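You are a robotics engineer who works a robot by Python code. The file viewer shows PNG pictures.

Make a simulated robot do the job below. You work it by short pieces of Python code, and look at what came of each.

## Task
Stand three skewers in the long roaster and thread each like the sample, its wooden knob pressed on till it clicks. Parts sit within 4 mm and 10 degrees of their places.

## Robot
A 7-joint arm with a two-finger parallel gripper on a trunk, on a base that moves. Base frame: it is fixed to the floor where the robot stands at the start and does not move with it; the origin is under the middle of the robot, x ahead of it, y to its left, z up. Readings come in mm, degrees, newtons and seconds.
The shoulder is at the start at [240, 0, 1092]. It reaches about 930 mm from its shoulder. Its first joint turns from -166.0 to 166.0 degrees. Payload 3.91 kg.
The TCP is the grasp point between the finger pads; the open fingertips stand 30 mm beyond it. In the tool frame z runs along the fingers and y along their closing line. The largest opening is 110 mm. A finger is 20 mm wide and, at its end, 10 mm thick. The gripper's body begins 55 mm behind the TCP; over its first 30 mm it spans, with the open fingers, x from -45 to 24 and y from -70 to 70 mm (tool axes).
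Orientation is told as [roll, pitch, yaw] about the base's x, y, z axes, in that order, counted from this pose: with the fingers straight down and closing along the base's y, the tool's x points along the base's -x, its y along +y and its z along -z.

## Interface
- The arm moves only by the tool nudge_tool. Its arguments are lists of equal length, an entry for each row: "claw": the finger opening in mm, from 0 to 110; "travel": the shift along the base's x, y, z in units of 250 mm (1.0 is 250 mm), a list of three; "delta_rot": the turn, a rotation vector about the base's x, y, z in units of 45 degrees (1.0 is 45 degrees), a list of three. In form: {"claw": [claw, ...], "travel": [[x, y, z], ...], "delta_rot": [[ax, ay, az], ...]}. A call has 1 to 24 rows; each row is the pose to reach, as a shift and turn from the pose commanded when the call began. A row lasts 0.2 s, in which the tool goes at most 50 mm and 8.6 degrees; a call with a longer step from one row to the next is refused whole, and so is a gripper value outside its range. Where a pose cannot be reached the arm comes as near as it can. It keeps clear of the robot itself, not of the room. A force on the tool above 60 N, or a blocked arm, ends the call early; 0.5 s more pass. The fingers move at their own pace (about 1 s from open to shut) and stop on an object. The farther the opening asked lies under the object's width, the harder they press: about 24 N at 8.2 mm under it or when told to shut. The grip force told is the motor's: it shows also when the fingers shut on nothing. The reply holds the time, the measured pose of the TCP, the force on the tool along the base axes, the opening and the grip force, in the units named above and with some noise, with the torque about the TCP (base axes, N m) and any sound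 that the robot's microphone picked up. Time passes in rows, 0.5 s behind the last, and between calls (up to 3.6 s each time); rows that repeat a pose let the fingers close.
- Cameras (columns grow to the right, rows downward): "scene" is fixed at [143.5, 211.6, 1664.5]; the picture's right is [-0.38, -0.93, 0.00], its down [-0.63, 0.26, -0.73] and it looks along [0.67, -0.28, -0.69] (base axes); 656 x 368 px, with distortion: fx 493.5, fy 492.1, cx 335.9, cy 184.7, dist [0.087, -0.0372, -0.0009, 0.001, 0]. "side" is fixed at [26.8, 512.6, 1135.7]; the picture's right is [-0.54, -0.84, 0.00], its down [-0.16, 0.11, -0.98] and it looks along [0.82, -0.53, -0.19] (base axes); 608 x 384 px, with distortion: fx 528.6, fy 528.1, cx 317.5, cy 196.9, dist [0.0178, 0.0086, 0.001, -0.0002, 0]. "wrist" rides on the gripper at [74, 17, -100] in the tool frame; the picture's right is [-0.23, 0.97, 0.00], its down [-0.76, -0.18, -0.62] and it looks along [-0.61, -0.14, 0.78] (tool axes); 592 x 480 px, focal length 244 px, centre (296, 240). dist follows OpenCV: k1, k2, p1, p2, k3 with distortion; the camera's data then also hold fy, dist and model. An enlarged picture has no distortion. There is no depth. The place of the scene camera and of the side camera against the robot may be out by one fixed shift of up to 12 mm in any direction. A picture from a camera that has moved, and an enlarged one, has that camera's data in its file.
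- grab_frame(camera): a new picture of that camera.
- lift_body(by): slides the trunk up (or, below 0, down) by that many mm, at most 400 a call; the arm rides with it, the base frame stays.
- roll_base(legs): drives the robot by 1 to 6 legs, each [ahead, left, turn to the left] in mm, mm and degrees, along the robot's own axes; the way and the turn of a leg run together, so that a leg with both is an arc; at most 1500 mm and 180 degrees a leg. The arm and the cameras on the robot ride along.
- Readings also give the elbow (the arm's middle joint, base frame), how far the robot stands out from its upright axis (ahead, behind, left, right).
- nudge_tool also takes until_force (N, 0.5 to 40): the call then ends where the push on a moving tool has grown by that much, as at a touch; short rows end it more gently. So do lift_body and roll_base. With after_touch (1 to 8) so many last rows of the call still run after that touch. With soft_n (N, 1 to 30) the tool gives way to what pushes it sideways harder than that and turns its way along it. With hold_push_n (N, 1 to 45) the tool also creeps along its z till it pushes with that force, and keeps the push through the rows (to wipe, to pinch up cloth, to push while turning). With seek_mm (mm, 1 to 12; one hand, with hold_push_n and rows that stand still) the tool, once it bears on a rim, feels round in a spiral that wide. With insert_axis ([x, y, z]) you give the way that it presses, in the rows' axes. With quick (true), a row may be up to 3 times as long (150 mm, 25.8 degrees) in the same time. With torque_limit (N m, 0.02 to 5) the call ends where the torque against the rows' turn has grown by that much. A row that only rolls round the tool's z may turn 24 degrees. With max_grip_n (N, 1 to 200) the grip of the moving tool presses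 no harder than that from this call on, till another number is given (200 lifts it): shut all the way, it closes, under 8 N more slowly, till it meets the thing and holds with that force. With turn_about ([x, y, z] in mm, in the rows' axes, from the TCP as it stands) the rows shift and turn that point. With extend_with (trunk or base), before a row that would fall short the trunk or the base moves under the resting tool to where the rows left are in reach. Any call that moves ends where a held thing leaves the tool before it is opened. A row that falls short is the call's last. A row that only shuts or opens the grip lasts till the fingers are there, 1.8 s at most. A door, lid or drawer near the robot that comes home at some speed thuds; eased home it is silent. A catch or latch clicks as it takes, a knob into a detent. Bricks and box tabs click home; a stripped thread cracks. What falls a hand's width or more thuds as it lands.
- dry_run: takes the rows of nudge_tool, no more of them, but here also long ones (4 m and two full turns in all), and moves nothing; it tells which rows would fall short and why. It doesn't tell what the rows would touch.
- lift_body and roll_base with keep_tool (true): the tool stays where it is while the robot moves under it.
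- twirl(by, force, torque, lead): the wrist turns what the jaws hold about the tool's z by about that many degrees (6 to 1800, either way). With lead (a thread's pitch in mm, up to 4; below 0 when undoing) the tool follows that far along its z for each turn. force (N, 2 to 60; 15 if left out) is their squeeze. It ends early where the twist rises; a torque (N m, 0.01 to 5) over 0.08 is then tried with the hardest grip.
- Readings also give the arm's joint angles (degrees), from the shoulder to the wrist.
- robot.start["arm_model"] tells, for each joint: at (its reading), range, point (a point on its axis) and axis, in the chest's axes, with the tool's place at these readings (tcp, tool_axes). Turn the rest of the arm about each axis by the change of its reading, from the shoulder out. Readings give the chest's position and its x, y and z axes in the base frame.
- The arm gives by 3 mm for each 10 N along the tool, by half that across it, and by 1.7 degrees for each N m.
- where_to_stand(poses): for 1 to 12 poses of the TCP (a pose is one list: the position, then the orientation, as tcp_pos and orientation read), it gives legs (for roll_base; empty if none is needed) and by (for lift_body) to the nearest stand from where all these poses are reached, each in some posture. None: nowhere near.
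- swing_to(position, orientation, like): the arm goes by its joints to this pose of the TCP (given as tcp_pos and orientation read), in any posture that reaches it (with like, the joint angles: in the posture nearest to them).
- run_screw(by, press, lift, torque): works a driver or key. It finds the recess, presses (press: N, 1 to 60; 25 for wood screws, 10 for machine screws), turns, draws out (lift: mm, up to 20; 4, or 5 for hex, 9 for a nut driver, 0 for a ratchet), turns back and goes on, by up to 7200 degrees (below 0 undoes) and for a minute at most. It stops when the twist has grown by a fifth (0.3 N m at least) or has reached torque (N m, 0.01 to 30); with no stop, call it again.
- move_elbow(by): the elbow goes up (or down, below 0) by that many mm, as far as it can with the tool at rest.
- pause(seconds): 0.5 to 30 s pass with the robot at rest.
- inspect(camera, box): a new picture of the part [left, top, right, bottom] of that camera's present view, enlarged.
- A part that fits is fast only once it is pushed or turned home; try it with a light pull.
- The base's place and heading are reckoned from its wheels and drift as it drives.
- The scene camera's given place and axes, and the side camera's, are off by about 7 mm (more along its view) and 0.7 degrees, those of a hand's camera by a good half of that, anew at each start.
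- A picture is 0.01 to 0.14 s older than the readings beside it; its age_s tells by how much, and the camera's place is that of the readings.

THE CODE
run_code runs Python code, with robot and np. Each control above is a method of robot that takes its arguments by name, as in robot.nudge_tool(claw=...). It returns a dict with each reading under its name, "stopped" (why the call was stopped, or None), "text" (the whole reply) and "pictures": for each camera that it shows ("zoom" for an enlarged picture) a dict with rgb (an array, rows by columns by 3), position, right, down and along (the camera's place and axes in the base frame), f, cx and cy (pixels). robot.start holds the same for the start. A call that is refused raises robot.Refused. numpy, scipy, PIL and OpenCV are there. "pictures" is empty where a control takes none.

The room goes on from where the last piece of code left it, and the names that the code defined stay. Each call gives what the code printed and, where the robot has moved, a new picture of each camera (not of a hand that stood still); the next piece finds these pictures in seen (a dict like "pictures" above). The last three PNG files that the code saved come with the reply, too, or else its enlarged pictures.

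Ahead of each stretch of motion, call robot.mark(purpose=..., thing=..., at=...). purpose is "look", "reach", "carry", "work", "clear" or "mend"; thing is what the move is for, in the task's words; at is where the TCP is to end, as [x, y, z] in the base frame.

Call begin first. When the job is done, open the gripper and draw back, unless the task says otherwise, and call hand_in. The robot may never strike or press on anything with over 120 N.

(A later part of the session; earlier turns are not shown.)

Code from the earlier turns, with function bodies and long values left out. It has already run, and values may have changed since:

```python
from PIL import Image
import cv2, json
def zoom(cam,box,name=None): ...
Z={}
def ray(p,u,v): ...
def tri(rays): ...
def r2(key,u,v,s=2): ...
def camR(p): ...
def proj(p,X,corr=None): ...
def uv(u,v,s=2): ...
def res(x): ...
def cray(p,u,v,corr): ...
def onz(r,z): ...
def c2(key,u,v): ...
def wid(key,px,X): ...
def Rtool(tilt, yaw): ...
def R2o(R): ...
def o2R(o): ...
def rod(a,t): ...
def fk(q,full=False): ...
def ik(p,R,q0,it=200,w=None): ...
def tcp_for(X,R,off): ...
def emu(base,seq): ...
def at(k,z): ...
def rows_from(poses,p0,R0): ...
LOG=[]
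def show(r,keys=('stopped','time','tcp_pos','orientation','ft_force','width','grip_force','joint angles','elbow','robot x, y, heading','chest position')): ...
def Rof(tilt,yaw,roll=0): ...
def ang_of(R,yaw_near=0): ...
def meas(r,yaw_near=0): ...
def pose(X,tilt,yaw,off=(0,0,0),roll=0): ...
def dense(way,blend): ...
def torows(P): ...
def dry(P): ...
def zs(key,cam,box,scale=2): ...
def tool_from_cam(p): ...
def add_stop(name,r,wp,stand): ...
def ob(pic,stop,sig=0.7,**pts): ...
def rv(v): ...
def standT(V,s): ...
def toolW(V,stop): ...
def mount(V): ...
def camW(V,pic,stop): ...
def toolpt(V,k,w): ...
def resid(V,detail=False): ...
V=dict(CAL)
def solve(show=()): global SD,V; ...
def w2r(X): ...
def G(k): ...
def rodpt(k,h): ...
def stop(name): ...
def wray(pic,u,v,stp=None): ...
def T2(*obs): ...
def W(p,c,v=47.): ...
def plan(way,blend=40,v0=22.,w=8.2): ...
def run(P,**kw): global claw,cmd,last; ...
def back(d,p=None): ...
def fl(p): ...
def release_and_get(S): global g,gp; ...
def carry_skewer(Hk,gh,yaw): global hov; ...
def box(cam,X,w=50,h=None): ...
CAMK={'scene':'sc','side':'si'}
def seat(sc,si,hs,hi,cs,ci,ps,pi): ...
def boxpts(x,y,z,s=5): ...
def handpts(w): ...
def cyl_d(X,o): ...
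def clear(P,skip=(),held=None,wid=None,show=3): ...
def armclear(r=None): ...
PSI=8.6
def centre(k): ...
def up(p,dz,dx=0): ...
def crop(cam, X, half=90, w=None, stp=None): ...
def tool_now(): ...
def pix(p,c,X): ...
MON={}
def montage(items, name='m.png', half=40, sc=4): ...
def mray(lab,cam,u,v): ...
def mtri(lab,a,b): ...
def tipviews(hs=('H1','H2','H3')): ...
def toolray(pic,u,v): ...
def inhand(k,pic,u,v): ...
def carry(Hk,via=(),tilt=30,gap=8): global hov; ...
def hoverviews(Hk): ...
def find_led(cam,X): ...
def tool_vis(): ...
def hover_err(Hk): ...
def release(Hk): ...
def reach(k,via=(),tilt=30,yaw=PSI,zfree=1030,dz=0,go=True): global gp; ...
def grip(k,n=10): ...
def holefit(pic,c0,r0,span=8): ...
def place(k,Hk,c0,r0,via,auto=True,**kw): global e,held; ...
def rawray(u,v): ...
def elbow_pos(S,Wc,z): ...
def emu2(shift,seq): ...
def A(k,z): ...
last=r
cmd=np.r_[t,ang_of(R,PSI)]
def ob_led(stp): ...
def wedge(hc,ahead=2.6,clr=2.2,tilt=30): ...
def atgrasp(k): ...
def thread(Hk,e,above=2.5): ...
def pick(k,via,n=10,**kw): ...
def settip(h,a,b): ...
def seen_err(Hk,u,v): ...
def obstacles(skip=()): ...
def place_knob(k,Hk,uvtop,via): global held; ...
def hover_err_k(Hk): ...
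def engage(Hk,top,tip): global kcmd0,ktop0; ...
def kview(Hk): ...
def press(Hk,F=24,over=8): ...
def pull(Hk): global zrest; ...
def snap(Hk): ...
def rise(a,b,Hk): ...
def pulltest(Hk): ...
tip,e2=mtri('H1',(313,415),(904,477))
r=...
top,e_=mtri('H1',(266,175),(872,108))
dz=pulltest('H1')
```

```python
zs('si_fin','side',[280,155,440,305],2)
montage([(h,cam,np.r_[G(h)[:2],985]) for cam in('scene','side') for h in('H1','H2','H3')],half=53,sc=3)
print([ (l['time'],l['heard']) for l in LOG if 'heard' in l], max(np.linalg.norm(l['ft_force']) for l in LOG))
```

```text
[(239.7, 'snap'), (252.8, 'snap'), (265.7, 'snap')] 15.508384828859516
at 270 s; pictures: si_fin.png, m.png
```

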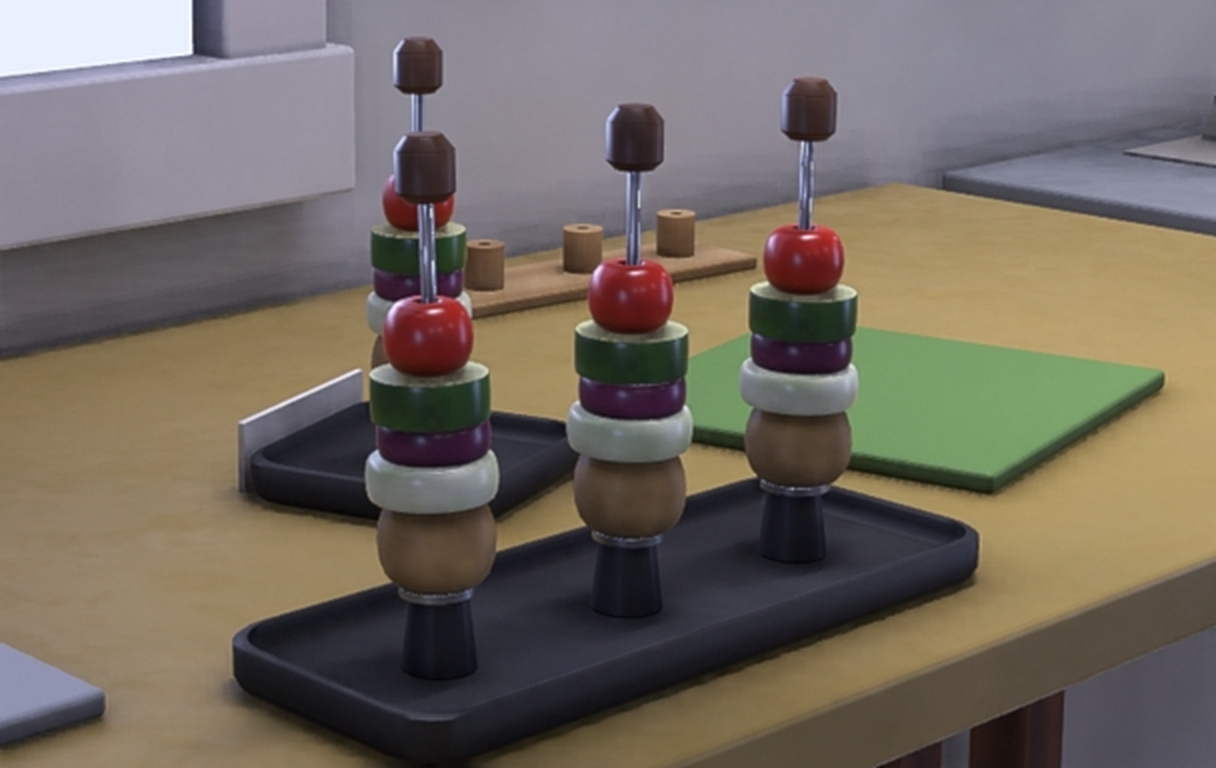

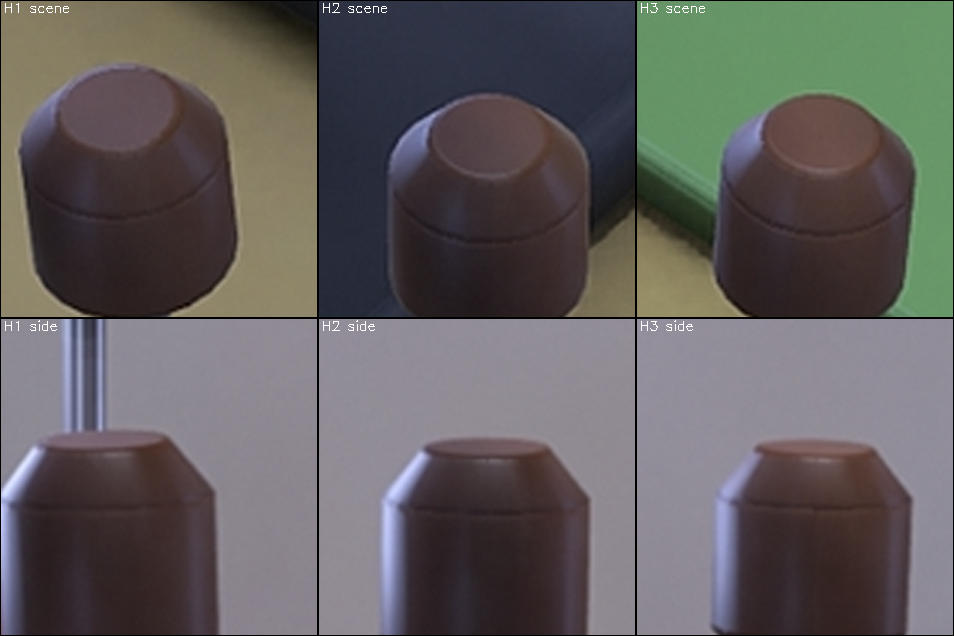

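```python
for h,a,b in(('H1',(119,109),(104,441)),('H2',(490,136),(486,448)),('H3',(821,134),(814,449))):
    x,e_=mtri(h,a,b);d=x-G(h);print(h,x.round(1),d.round(1),'off',round(np.linalg.norm(d[:2]),1),'deg',round(np.degrees(np.linalg.norm(d[:2])/d[2]),1),e_)
p=zoom('side',[260,240,440,312]);q=Z['si_roast']
for h,u in(('H1',(439,668)),('H2',(627,607)),('H3',(793,554))):
    print(h,'socket foot px pred',((pix(Z['si_fin'],'si',np.r_[G(h)[:2],807.5])+0.5)*2-0.5).round(),u)
```

```text
H1 [752.1  36.1 987.8] [  5.3   2.3 154.6] off 5.8 deg 2.1 0.12
H2 [760.  -56.1 987.8] [  0.   -1.  154.6] off 1.0 deg 0.4 0.12
H3 [ 773.1 -146.6  987.8] [ -0.3  -2.5 154.7] off 2.5 deg 0.9 0.15
H1 socket foot px pred [439. 668.] (439, 668)
H2 socket foot px pred [626. 608.] (627, 607)
H3 socket foot px pred [792. 554.] (793, 554)
at 270 s; pictures: 655_zoom.png
```

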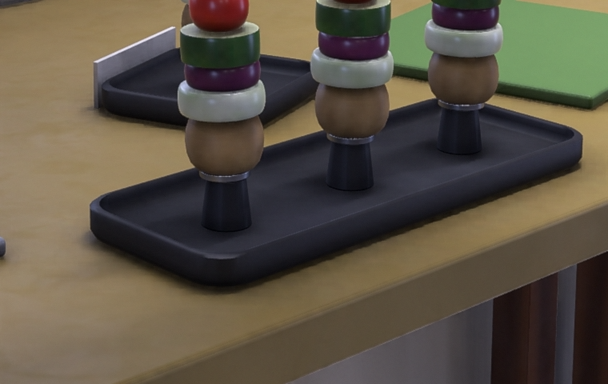

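```python
REF={k:(MON[k][0],MON[k][1],MON[k][2],MON[k][3]) for k in [(h,c) for h in('H1','H2','H3') for c in('scene','side')]}
RUV={('H1','scene'):(119,109),('H1','side'):(104,441),('H2','scene'):(490,136),('H2','side'):(486,448),('H3','scene'):(821,134),('H3','side'):(814,449)}
def knobs(hs=('H1','H2','H3')):
    out={}
    for h in hs:
        rays=[];q=[]
        for cam in('scene','side'):
            p0,o,sc,t0=REF[h,cam];x0=(np.array(RUV[h,cam])-t0+0.5)/sc-0.5+o;c=np.round(x0).astype(int)
            p=crop(cam,np.r_[G(h)[:2],985]);A=p0['rgb'][c[1]-16:c[1]+40,c[0]-34:c[0]+34];B=p['rgb'][c[1]-56:c[1]+80,c[0]-84:c[0]+84]
            m=cv2.matchTemplate(B,A,cv2.TM_CCOEFF_NORMED);y,x=np.unravel_index(m.argmax(),m.shape);q.append(round(float(m.max()),2))
            o_,d=ray(p,*(x0+[x-50,y-40]));k=CAMK[cam];rays.append((o_+V[k][:3],rv(V[k][3:])@d))
        X=w2r(tri(rays)[0]);out[h]=X;print(h,(X-G(h)).round(1),q,end=' | ')
    print();return out
knobs()
for s_ in(1.3,1.7):
    r=robot.pause(seconds=s_);last=r;knobs()
Image.fromarray(zoom('side',[280,155,440,305])['rgb']).save('m.png')
```

```text
H1 [  5.3   2.3 154.6] [1.0, 1.0] | H2 [  0.   -1.  154.6] [1.0, 1.0] | H3 [ -0.3  -2.5 154.7] [1.0, 1.0] | 
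H1 [  5.3   2.3 154.6] [1.0, 1.0] | H2 [  0.   -1.  154.6] [1.0, 1.0] | H3 [ -0.3  -2.5 154.7] [1.0, 1.0] | 
H1 [  5.3   2.3 154.6] [1.0, 1.0] | H2 [  0.   -1.  154.6] [1.0, 1.0] | H3 [ -0.3  -2.5 154.7] [1.0, 1.0] |
at 273 s; pictures: scene, wrist, side, m.png
```

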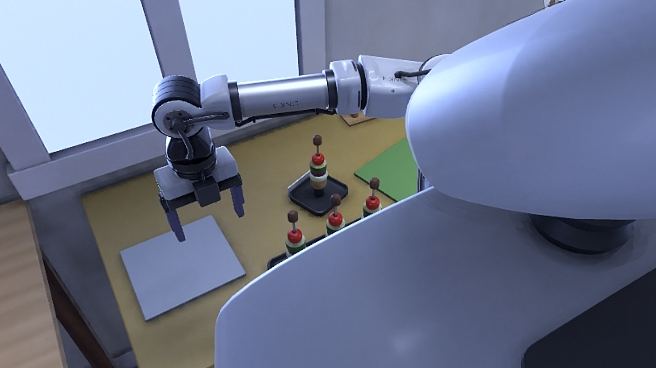

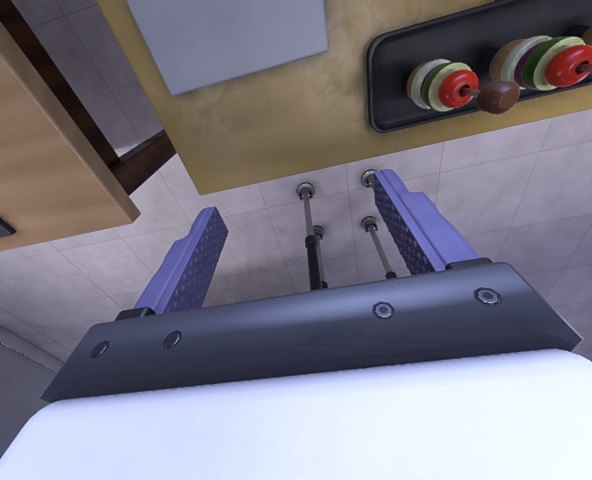

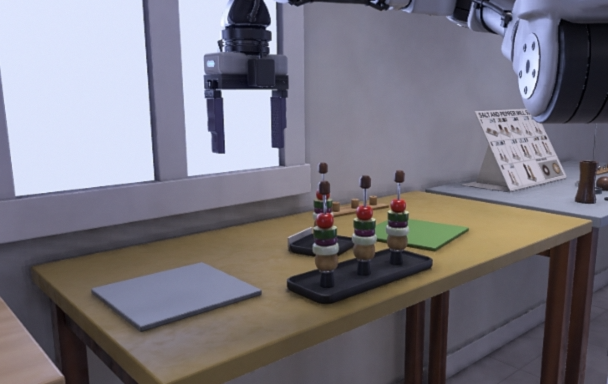

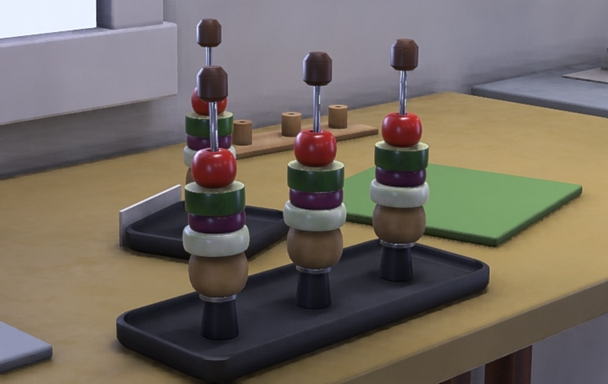

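```python
K0=knobs(('H1',))['H1']
gp=pose(K0-[0,0,11.3],0,PSI,(0,0,21))
robot.mark(purpose='mend',thing='leaning left skewer',at=fl(gp))
held=('K1',np.array([0,0,21.]))
P=plan([W(up(gp,60),36,35),W(gp,36,6)],blend=30,v0=22)
if clear(P,skip=['H1'])>5:
    run(P)
    t,R=tool_vis();d=K0-[0,0,11.3]-(t+R@[0,0,21]);print('knob - grasp point',d.round(1))
    run([W(cmd,0)],max_grip_n=8)
    lat=R[:,1]*(d@R[:,1])
    tgt=G('H1')[:2]+[-1.5,-0.65];mv=tgt-(K0-lat)[:2];print('move',mv.round(1))
    t=cmd.copy();t[:2]+=mv
    run(plan([W(t,0,2.5)],v0=2.5))
    kview('H1')
```

```text
H1 [  5.3   2.3 154.6] [1.0, 1.0] | 
clearance [('H2K2', (43.5, 9)), ('H2', (53.4, 9)), ('H2T2', (55.7, 9))] zmin 967.5
9 rows t 275.6 stop None | meas [753.1  37.4 997.1   0.1   8.8   0. ] d [ 1.   1.3 -0.4] F [0.3, -0.3, -0.5] w 35.8 g 0.0 elb [547.3, -258.0, 1218.5] q [ 65. 100. -89. 119. -80.  86.  52.] 
led both [-0.24 -0.92  0.25] 0.21 [np.int32(11), np.int32(28)]
knob - grasp point [-1.1 -0.5  0.3]
1 rows t 277.4 stop None | meas [753.1  37.5 997.2   0.1   8.8   0. ] d [ 1.   1.4 -0.3] F [-0.1, -0.2, 0.0] w 19.7 g 7.3 elb [547.3, -258.0, 1218.5] q [ 65. 100. -89. 119. -80.  86.  52.] {'mean force': [-0.05, 0.12, -0.13]}
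move [-6.8 -3.2]
3 rows t 278.5 stop None | meas [746.7  34.1 997.2   0.2   8.8   0.1] d [ 1.4  1.2 -0.3] F [0.1, -0.1, -0.7] w 19.9 g 6.7 elb [542.8, -264.9, 1215.4] q [ 66. 100. -88. 120. -80.  87.  52.]
at 278 s; pictures: scene, wrist, side, m.png
```

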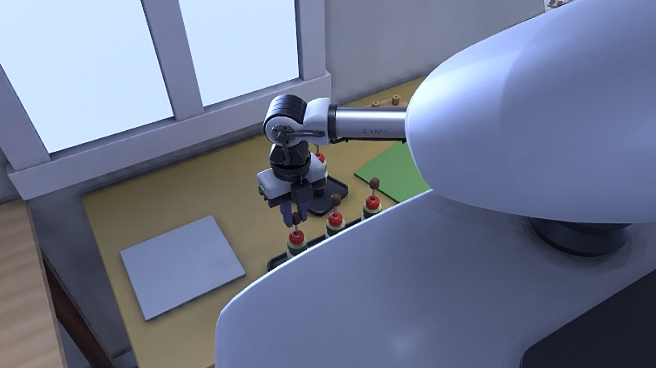

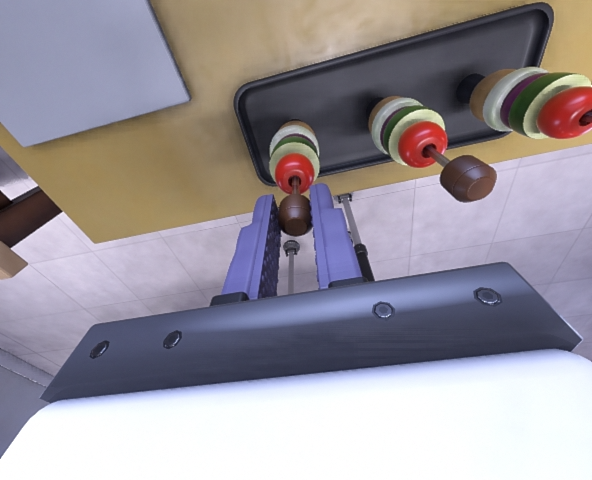

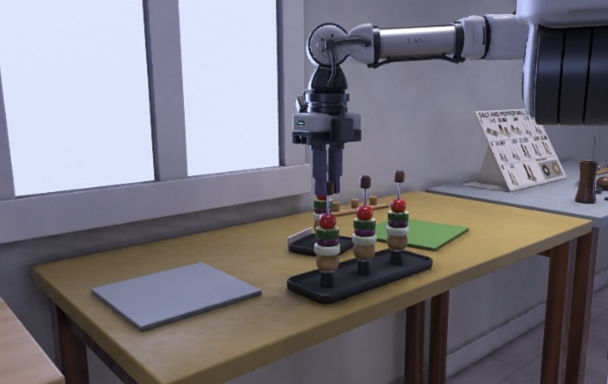

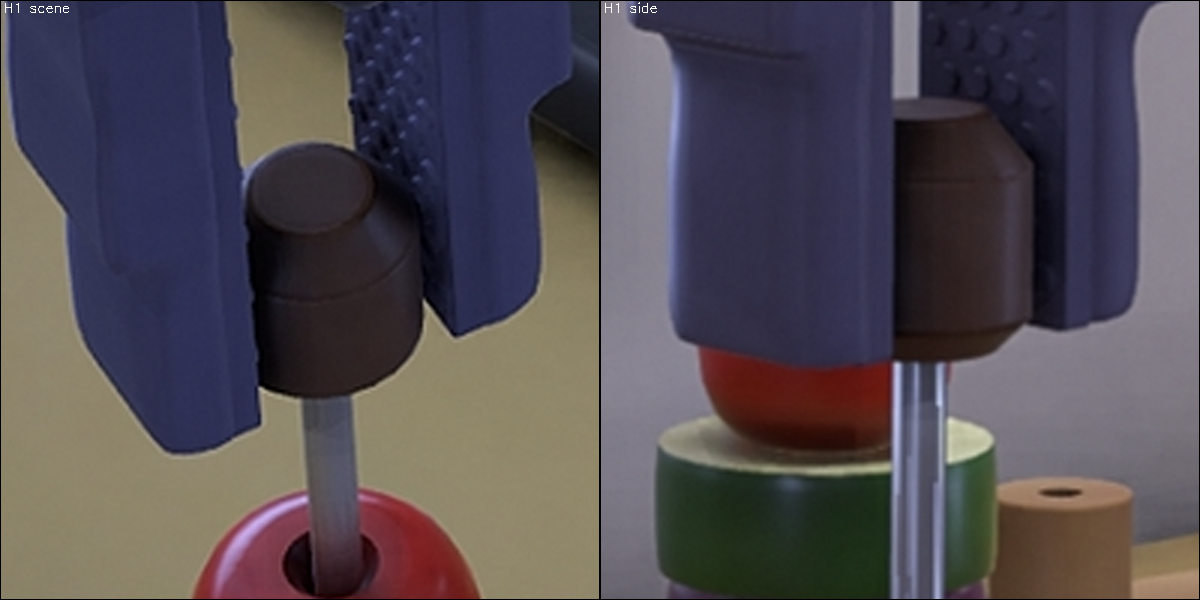

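```python
x,e_=mtri('H1',(311,188),(922,109));print((x-G('H1')).round(1),e_)
d=(x-G('H1'))[:2]
if np.linalg.norm(d)<3:
    robot.mark(purpose='clear',thing='left skewer',at=fl(up(cmd,80)))
    run([W(cmd,36)])
    kview('H1')
```

```text
[ -2.2  -1.  154.8] 0.15
1 rows t 279.2 stop None | meas [747.3  32.8 997.4   0.2   8.8   0.1] d [ 2.  -0.1 -0.1] F [-0.6, 0.4, -0.9] w 35.6 g 0.0 elb [540.3, -264.5, 1217.7] q [ 66. 100. -88. 120. -80.  87.  52.] {'mean force': [0.18, 0.0, -1.02]}
at 279 s; pictures: scene, wrist, side, m.png
```

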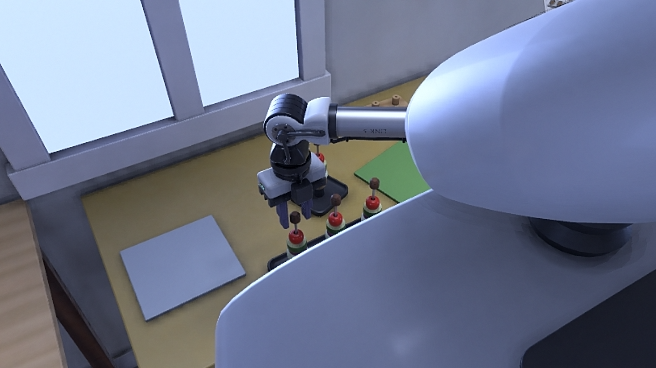

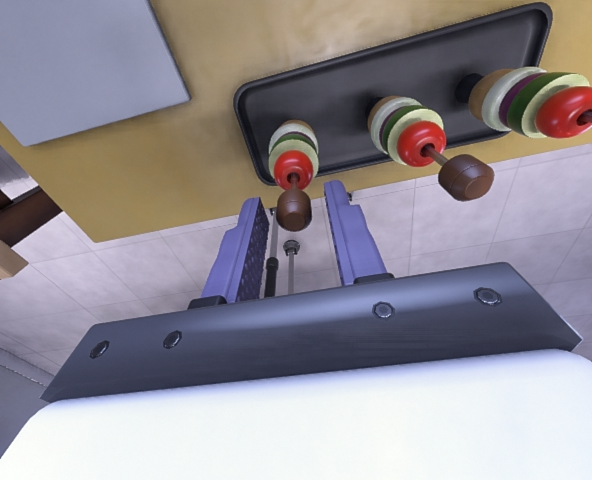

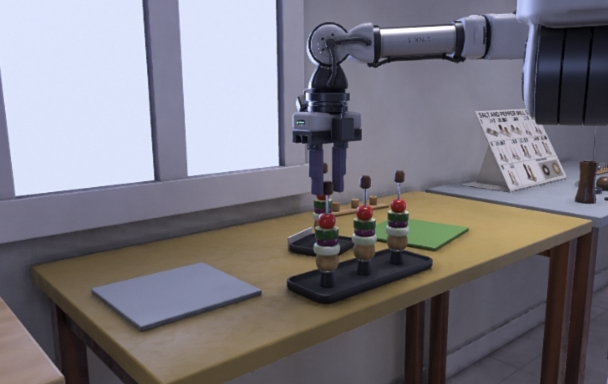

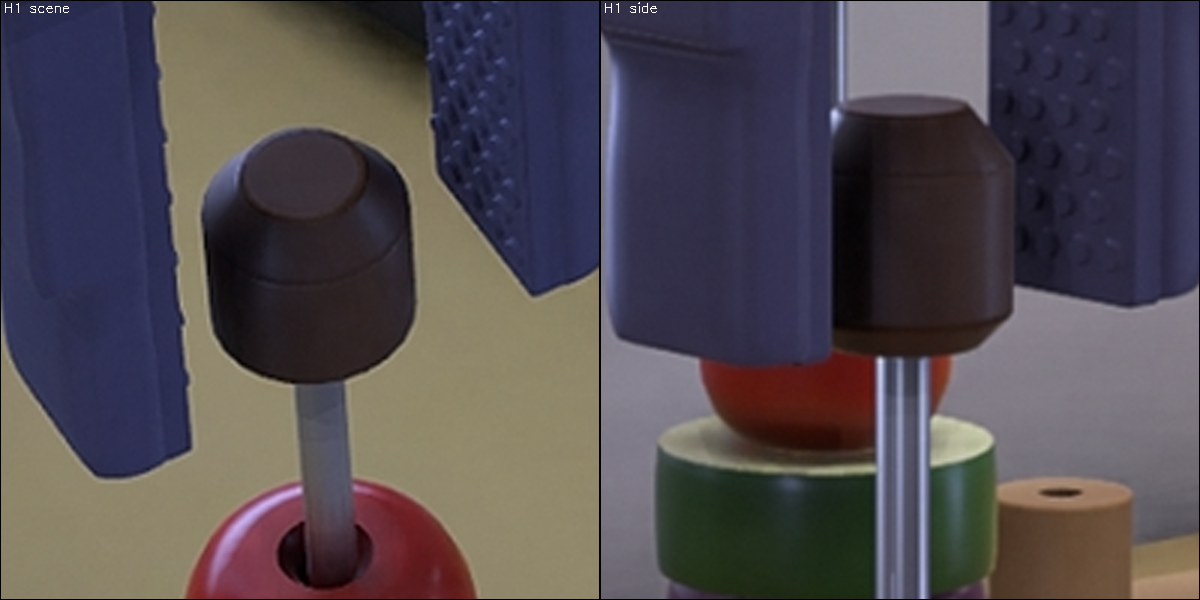

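```python
x,e_=mtri('H1',(305,174),(905,106));print((x-G('H1')).round(1),e_)
end=up(cmd,85);end[:2]+=[-25,130]
robot.mark(purpose='clear',thing='finished skewers',at=fl(end))
P=plan([W(up(cmd,75),60,40),W(end,90,15)],blend=30,v0=18)
if clear(P,skip=['H1'])>3: run(P)
knobs()
zs('si_fin','side',[280,155,440,305],2)
```

```text
[  0.   -1.  154.7] 0.4
clearance [('H2K2', (41.4, 1)), ('H2', (52.6, 1)), ('H2T2', (57.1, 1))] zmin 974.2
8 rows t 281.5 stop None | meas [ 721.   162.6 1084.    -0.1    8.6   -0.3] d [ 0.7 -0.3  1.5] F [-0.2, 0.3, -0.7] w 89.9 g 0.1 elb [601.6, -177.6, 1280.8] q [ 49. 110. -81. 116. -68.  90.  68.] 
H1 [  2.6   0.5 154.8] [0.99, 0.97] | H2 [  0.   -1.  154.6] [1.0, 1.0] | H3 [ -0.3  -2.5 154.7] [1.0, 1.0] |
at 282 s; pictures: scene, wrist, side, si_fin.png
```

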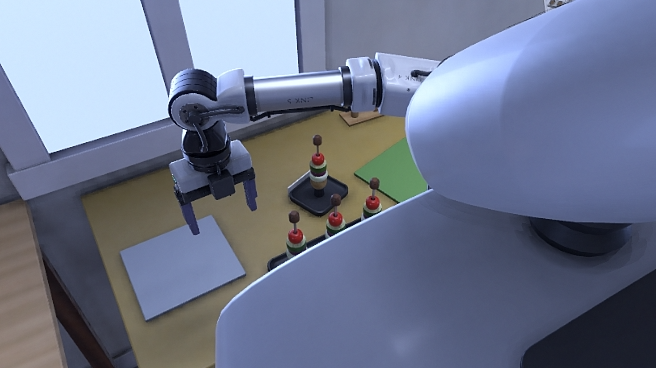

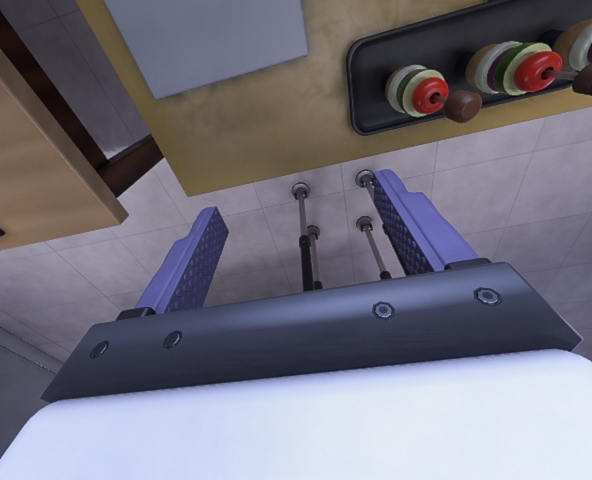

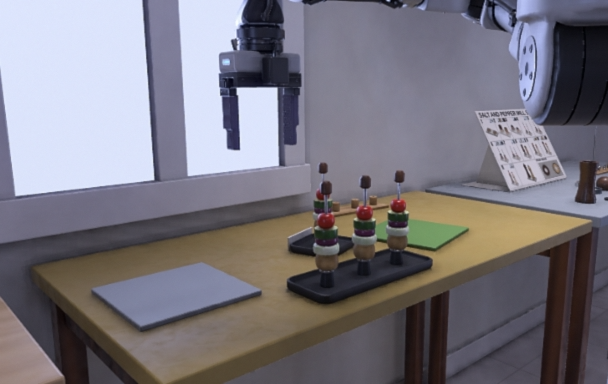

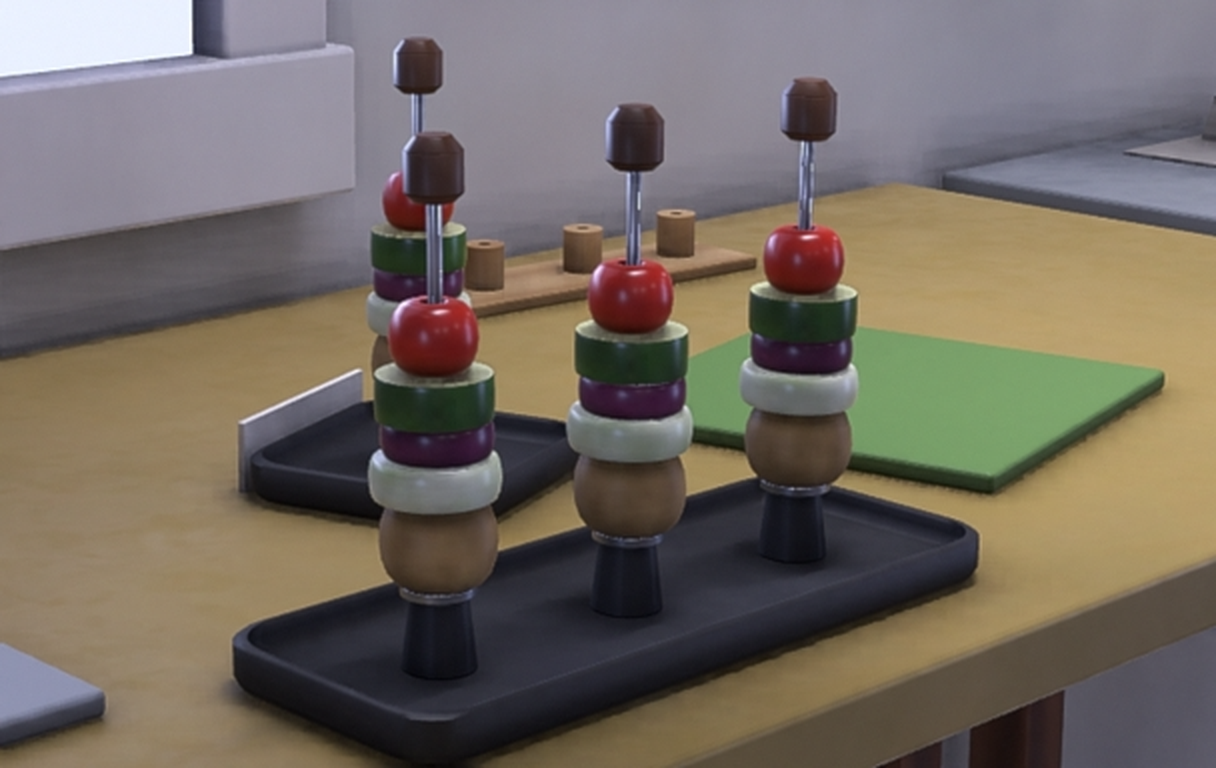

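```python
r=robot.pause(seconds=2);last=r;knobs()
Image.fromarray(zoom('side',[280,155,440,305])['rgb']).save('m.png')
```

```text
H1 [  2.6   0.5 154.8] [0.99, 0.97] | H2 [  0.   -1.  154.6] [1.0, 1.0] | H3 [ -0.3  -2.5 154.7] [1.0, 1.0] |
at 284 s; pictures: scene, wrist, side, m.png
```

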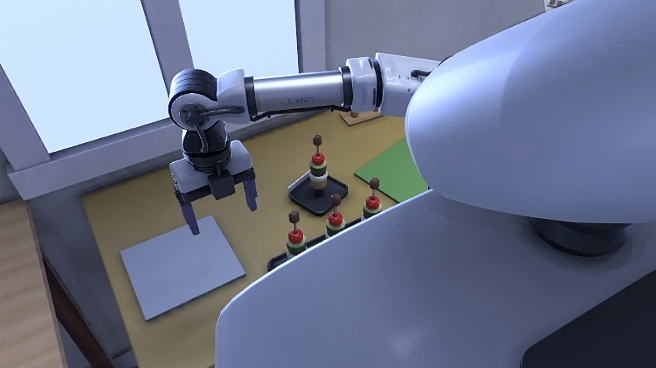

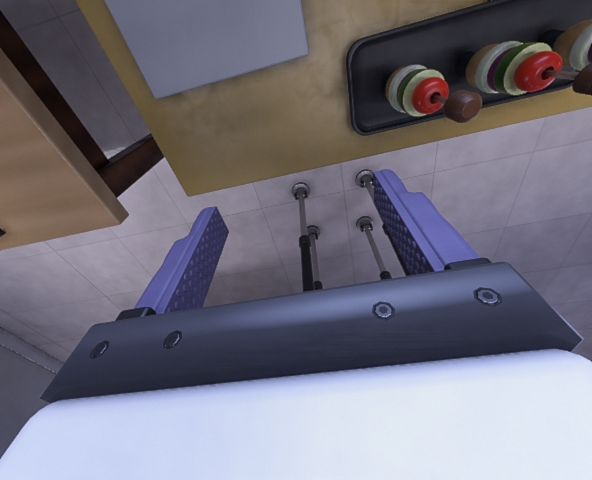

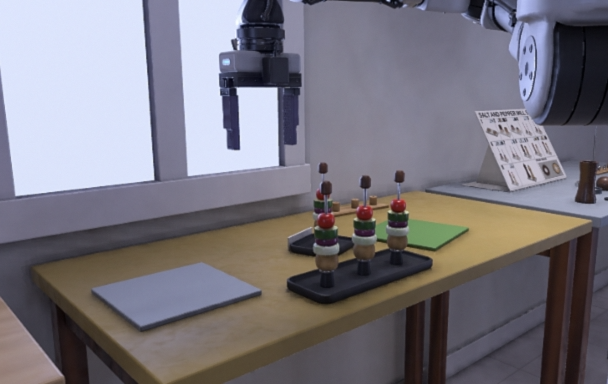

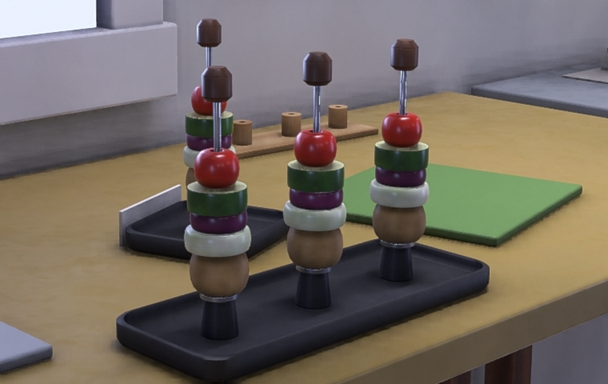

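Request:
hand_in()

```text
Handed in.
```

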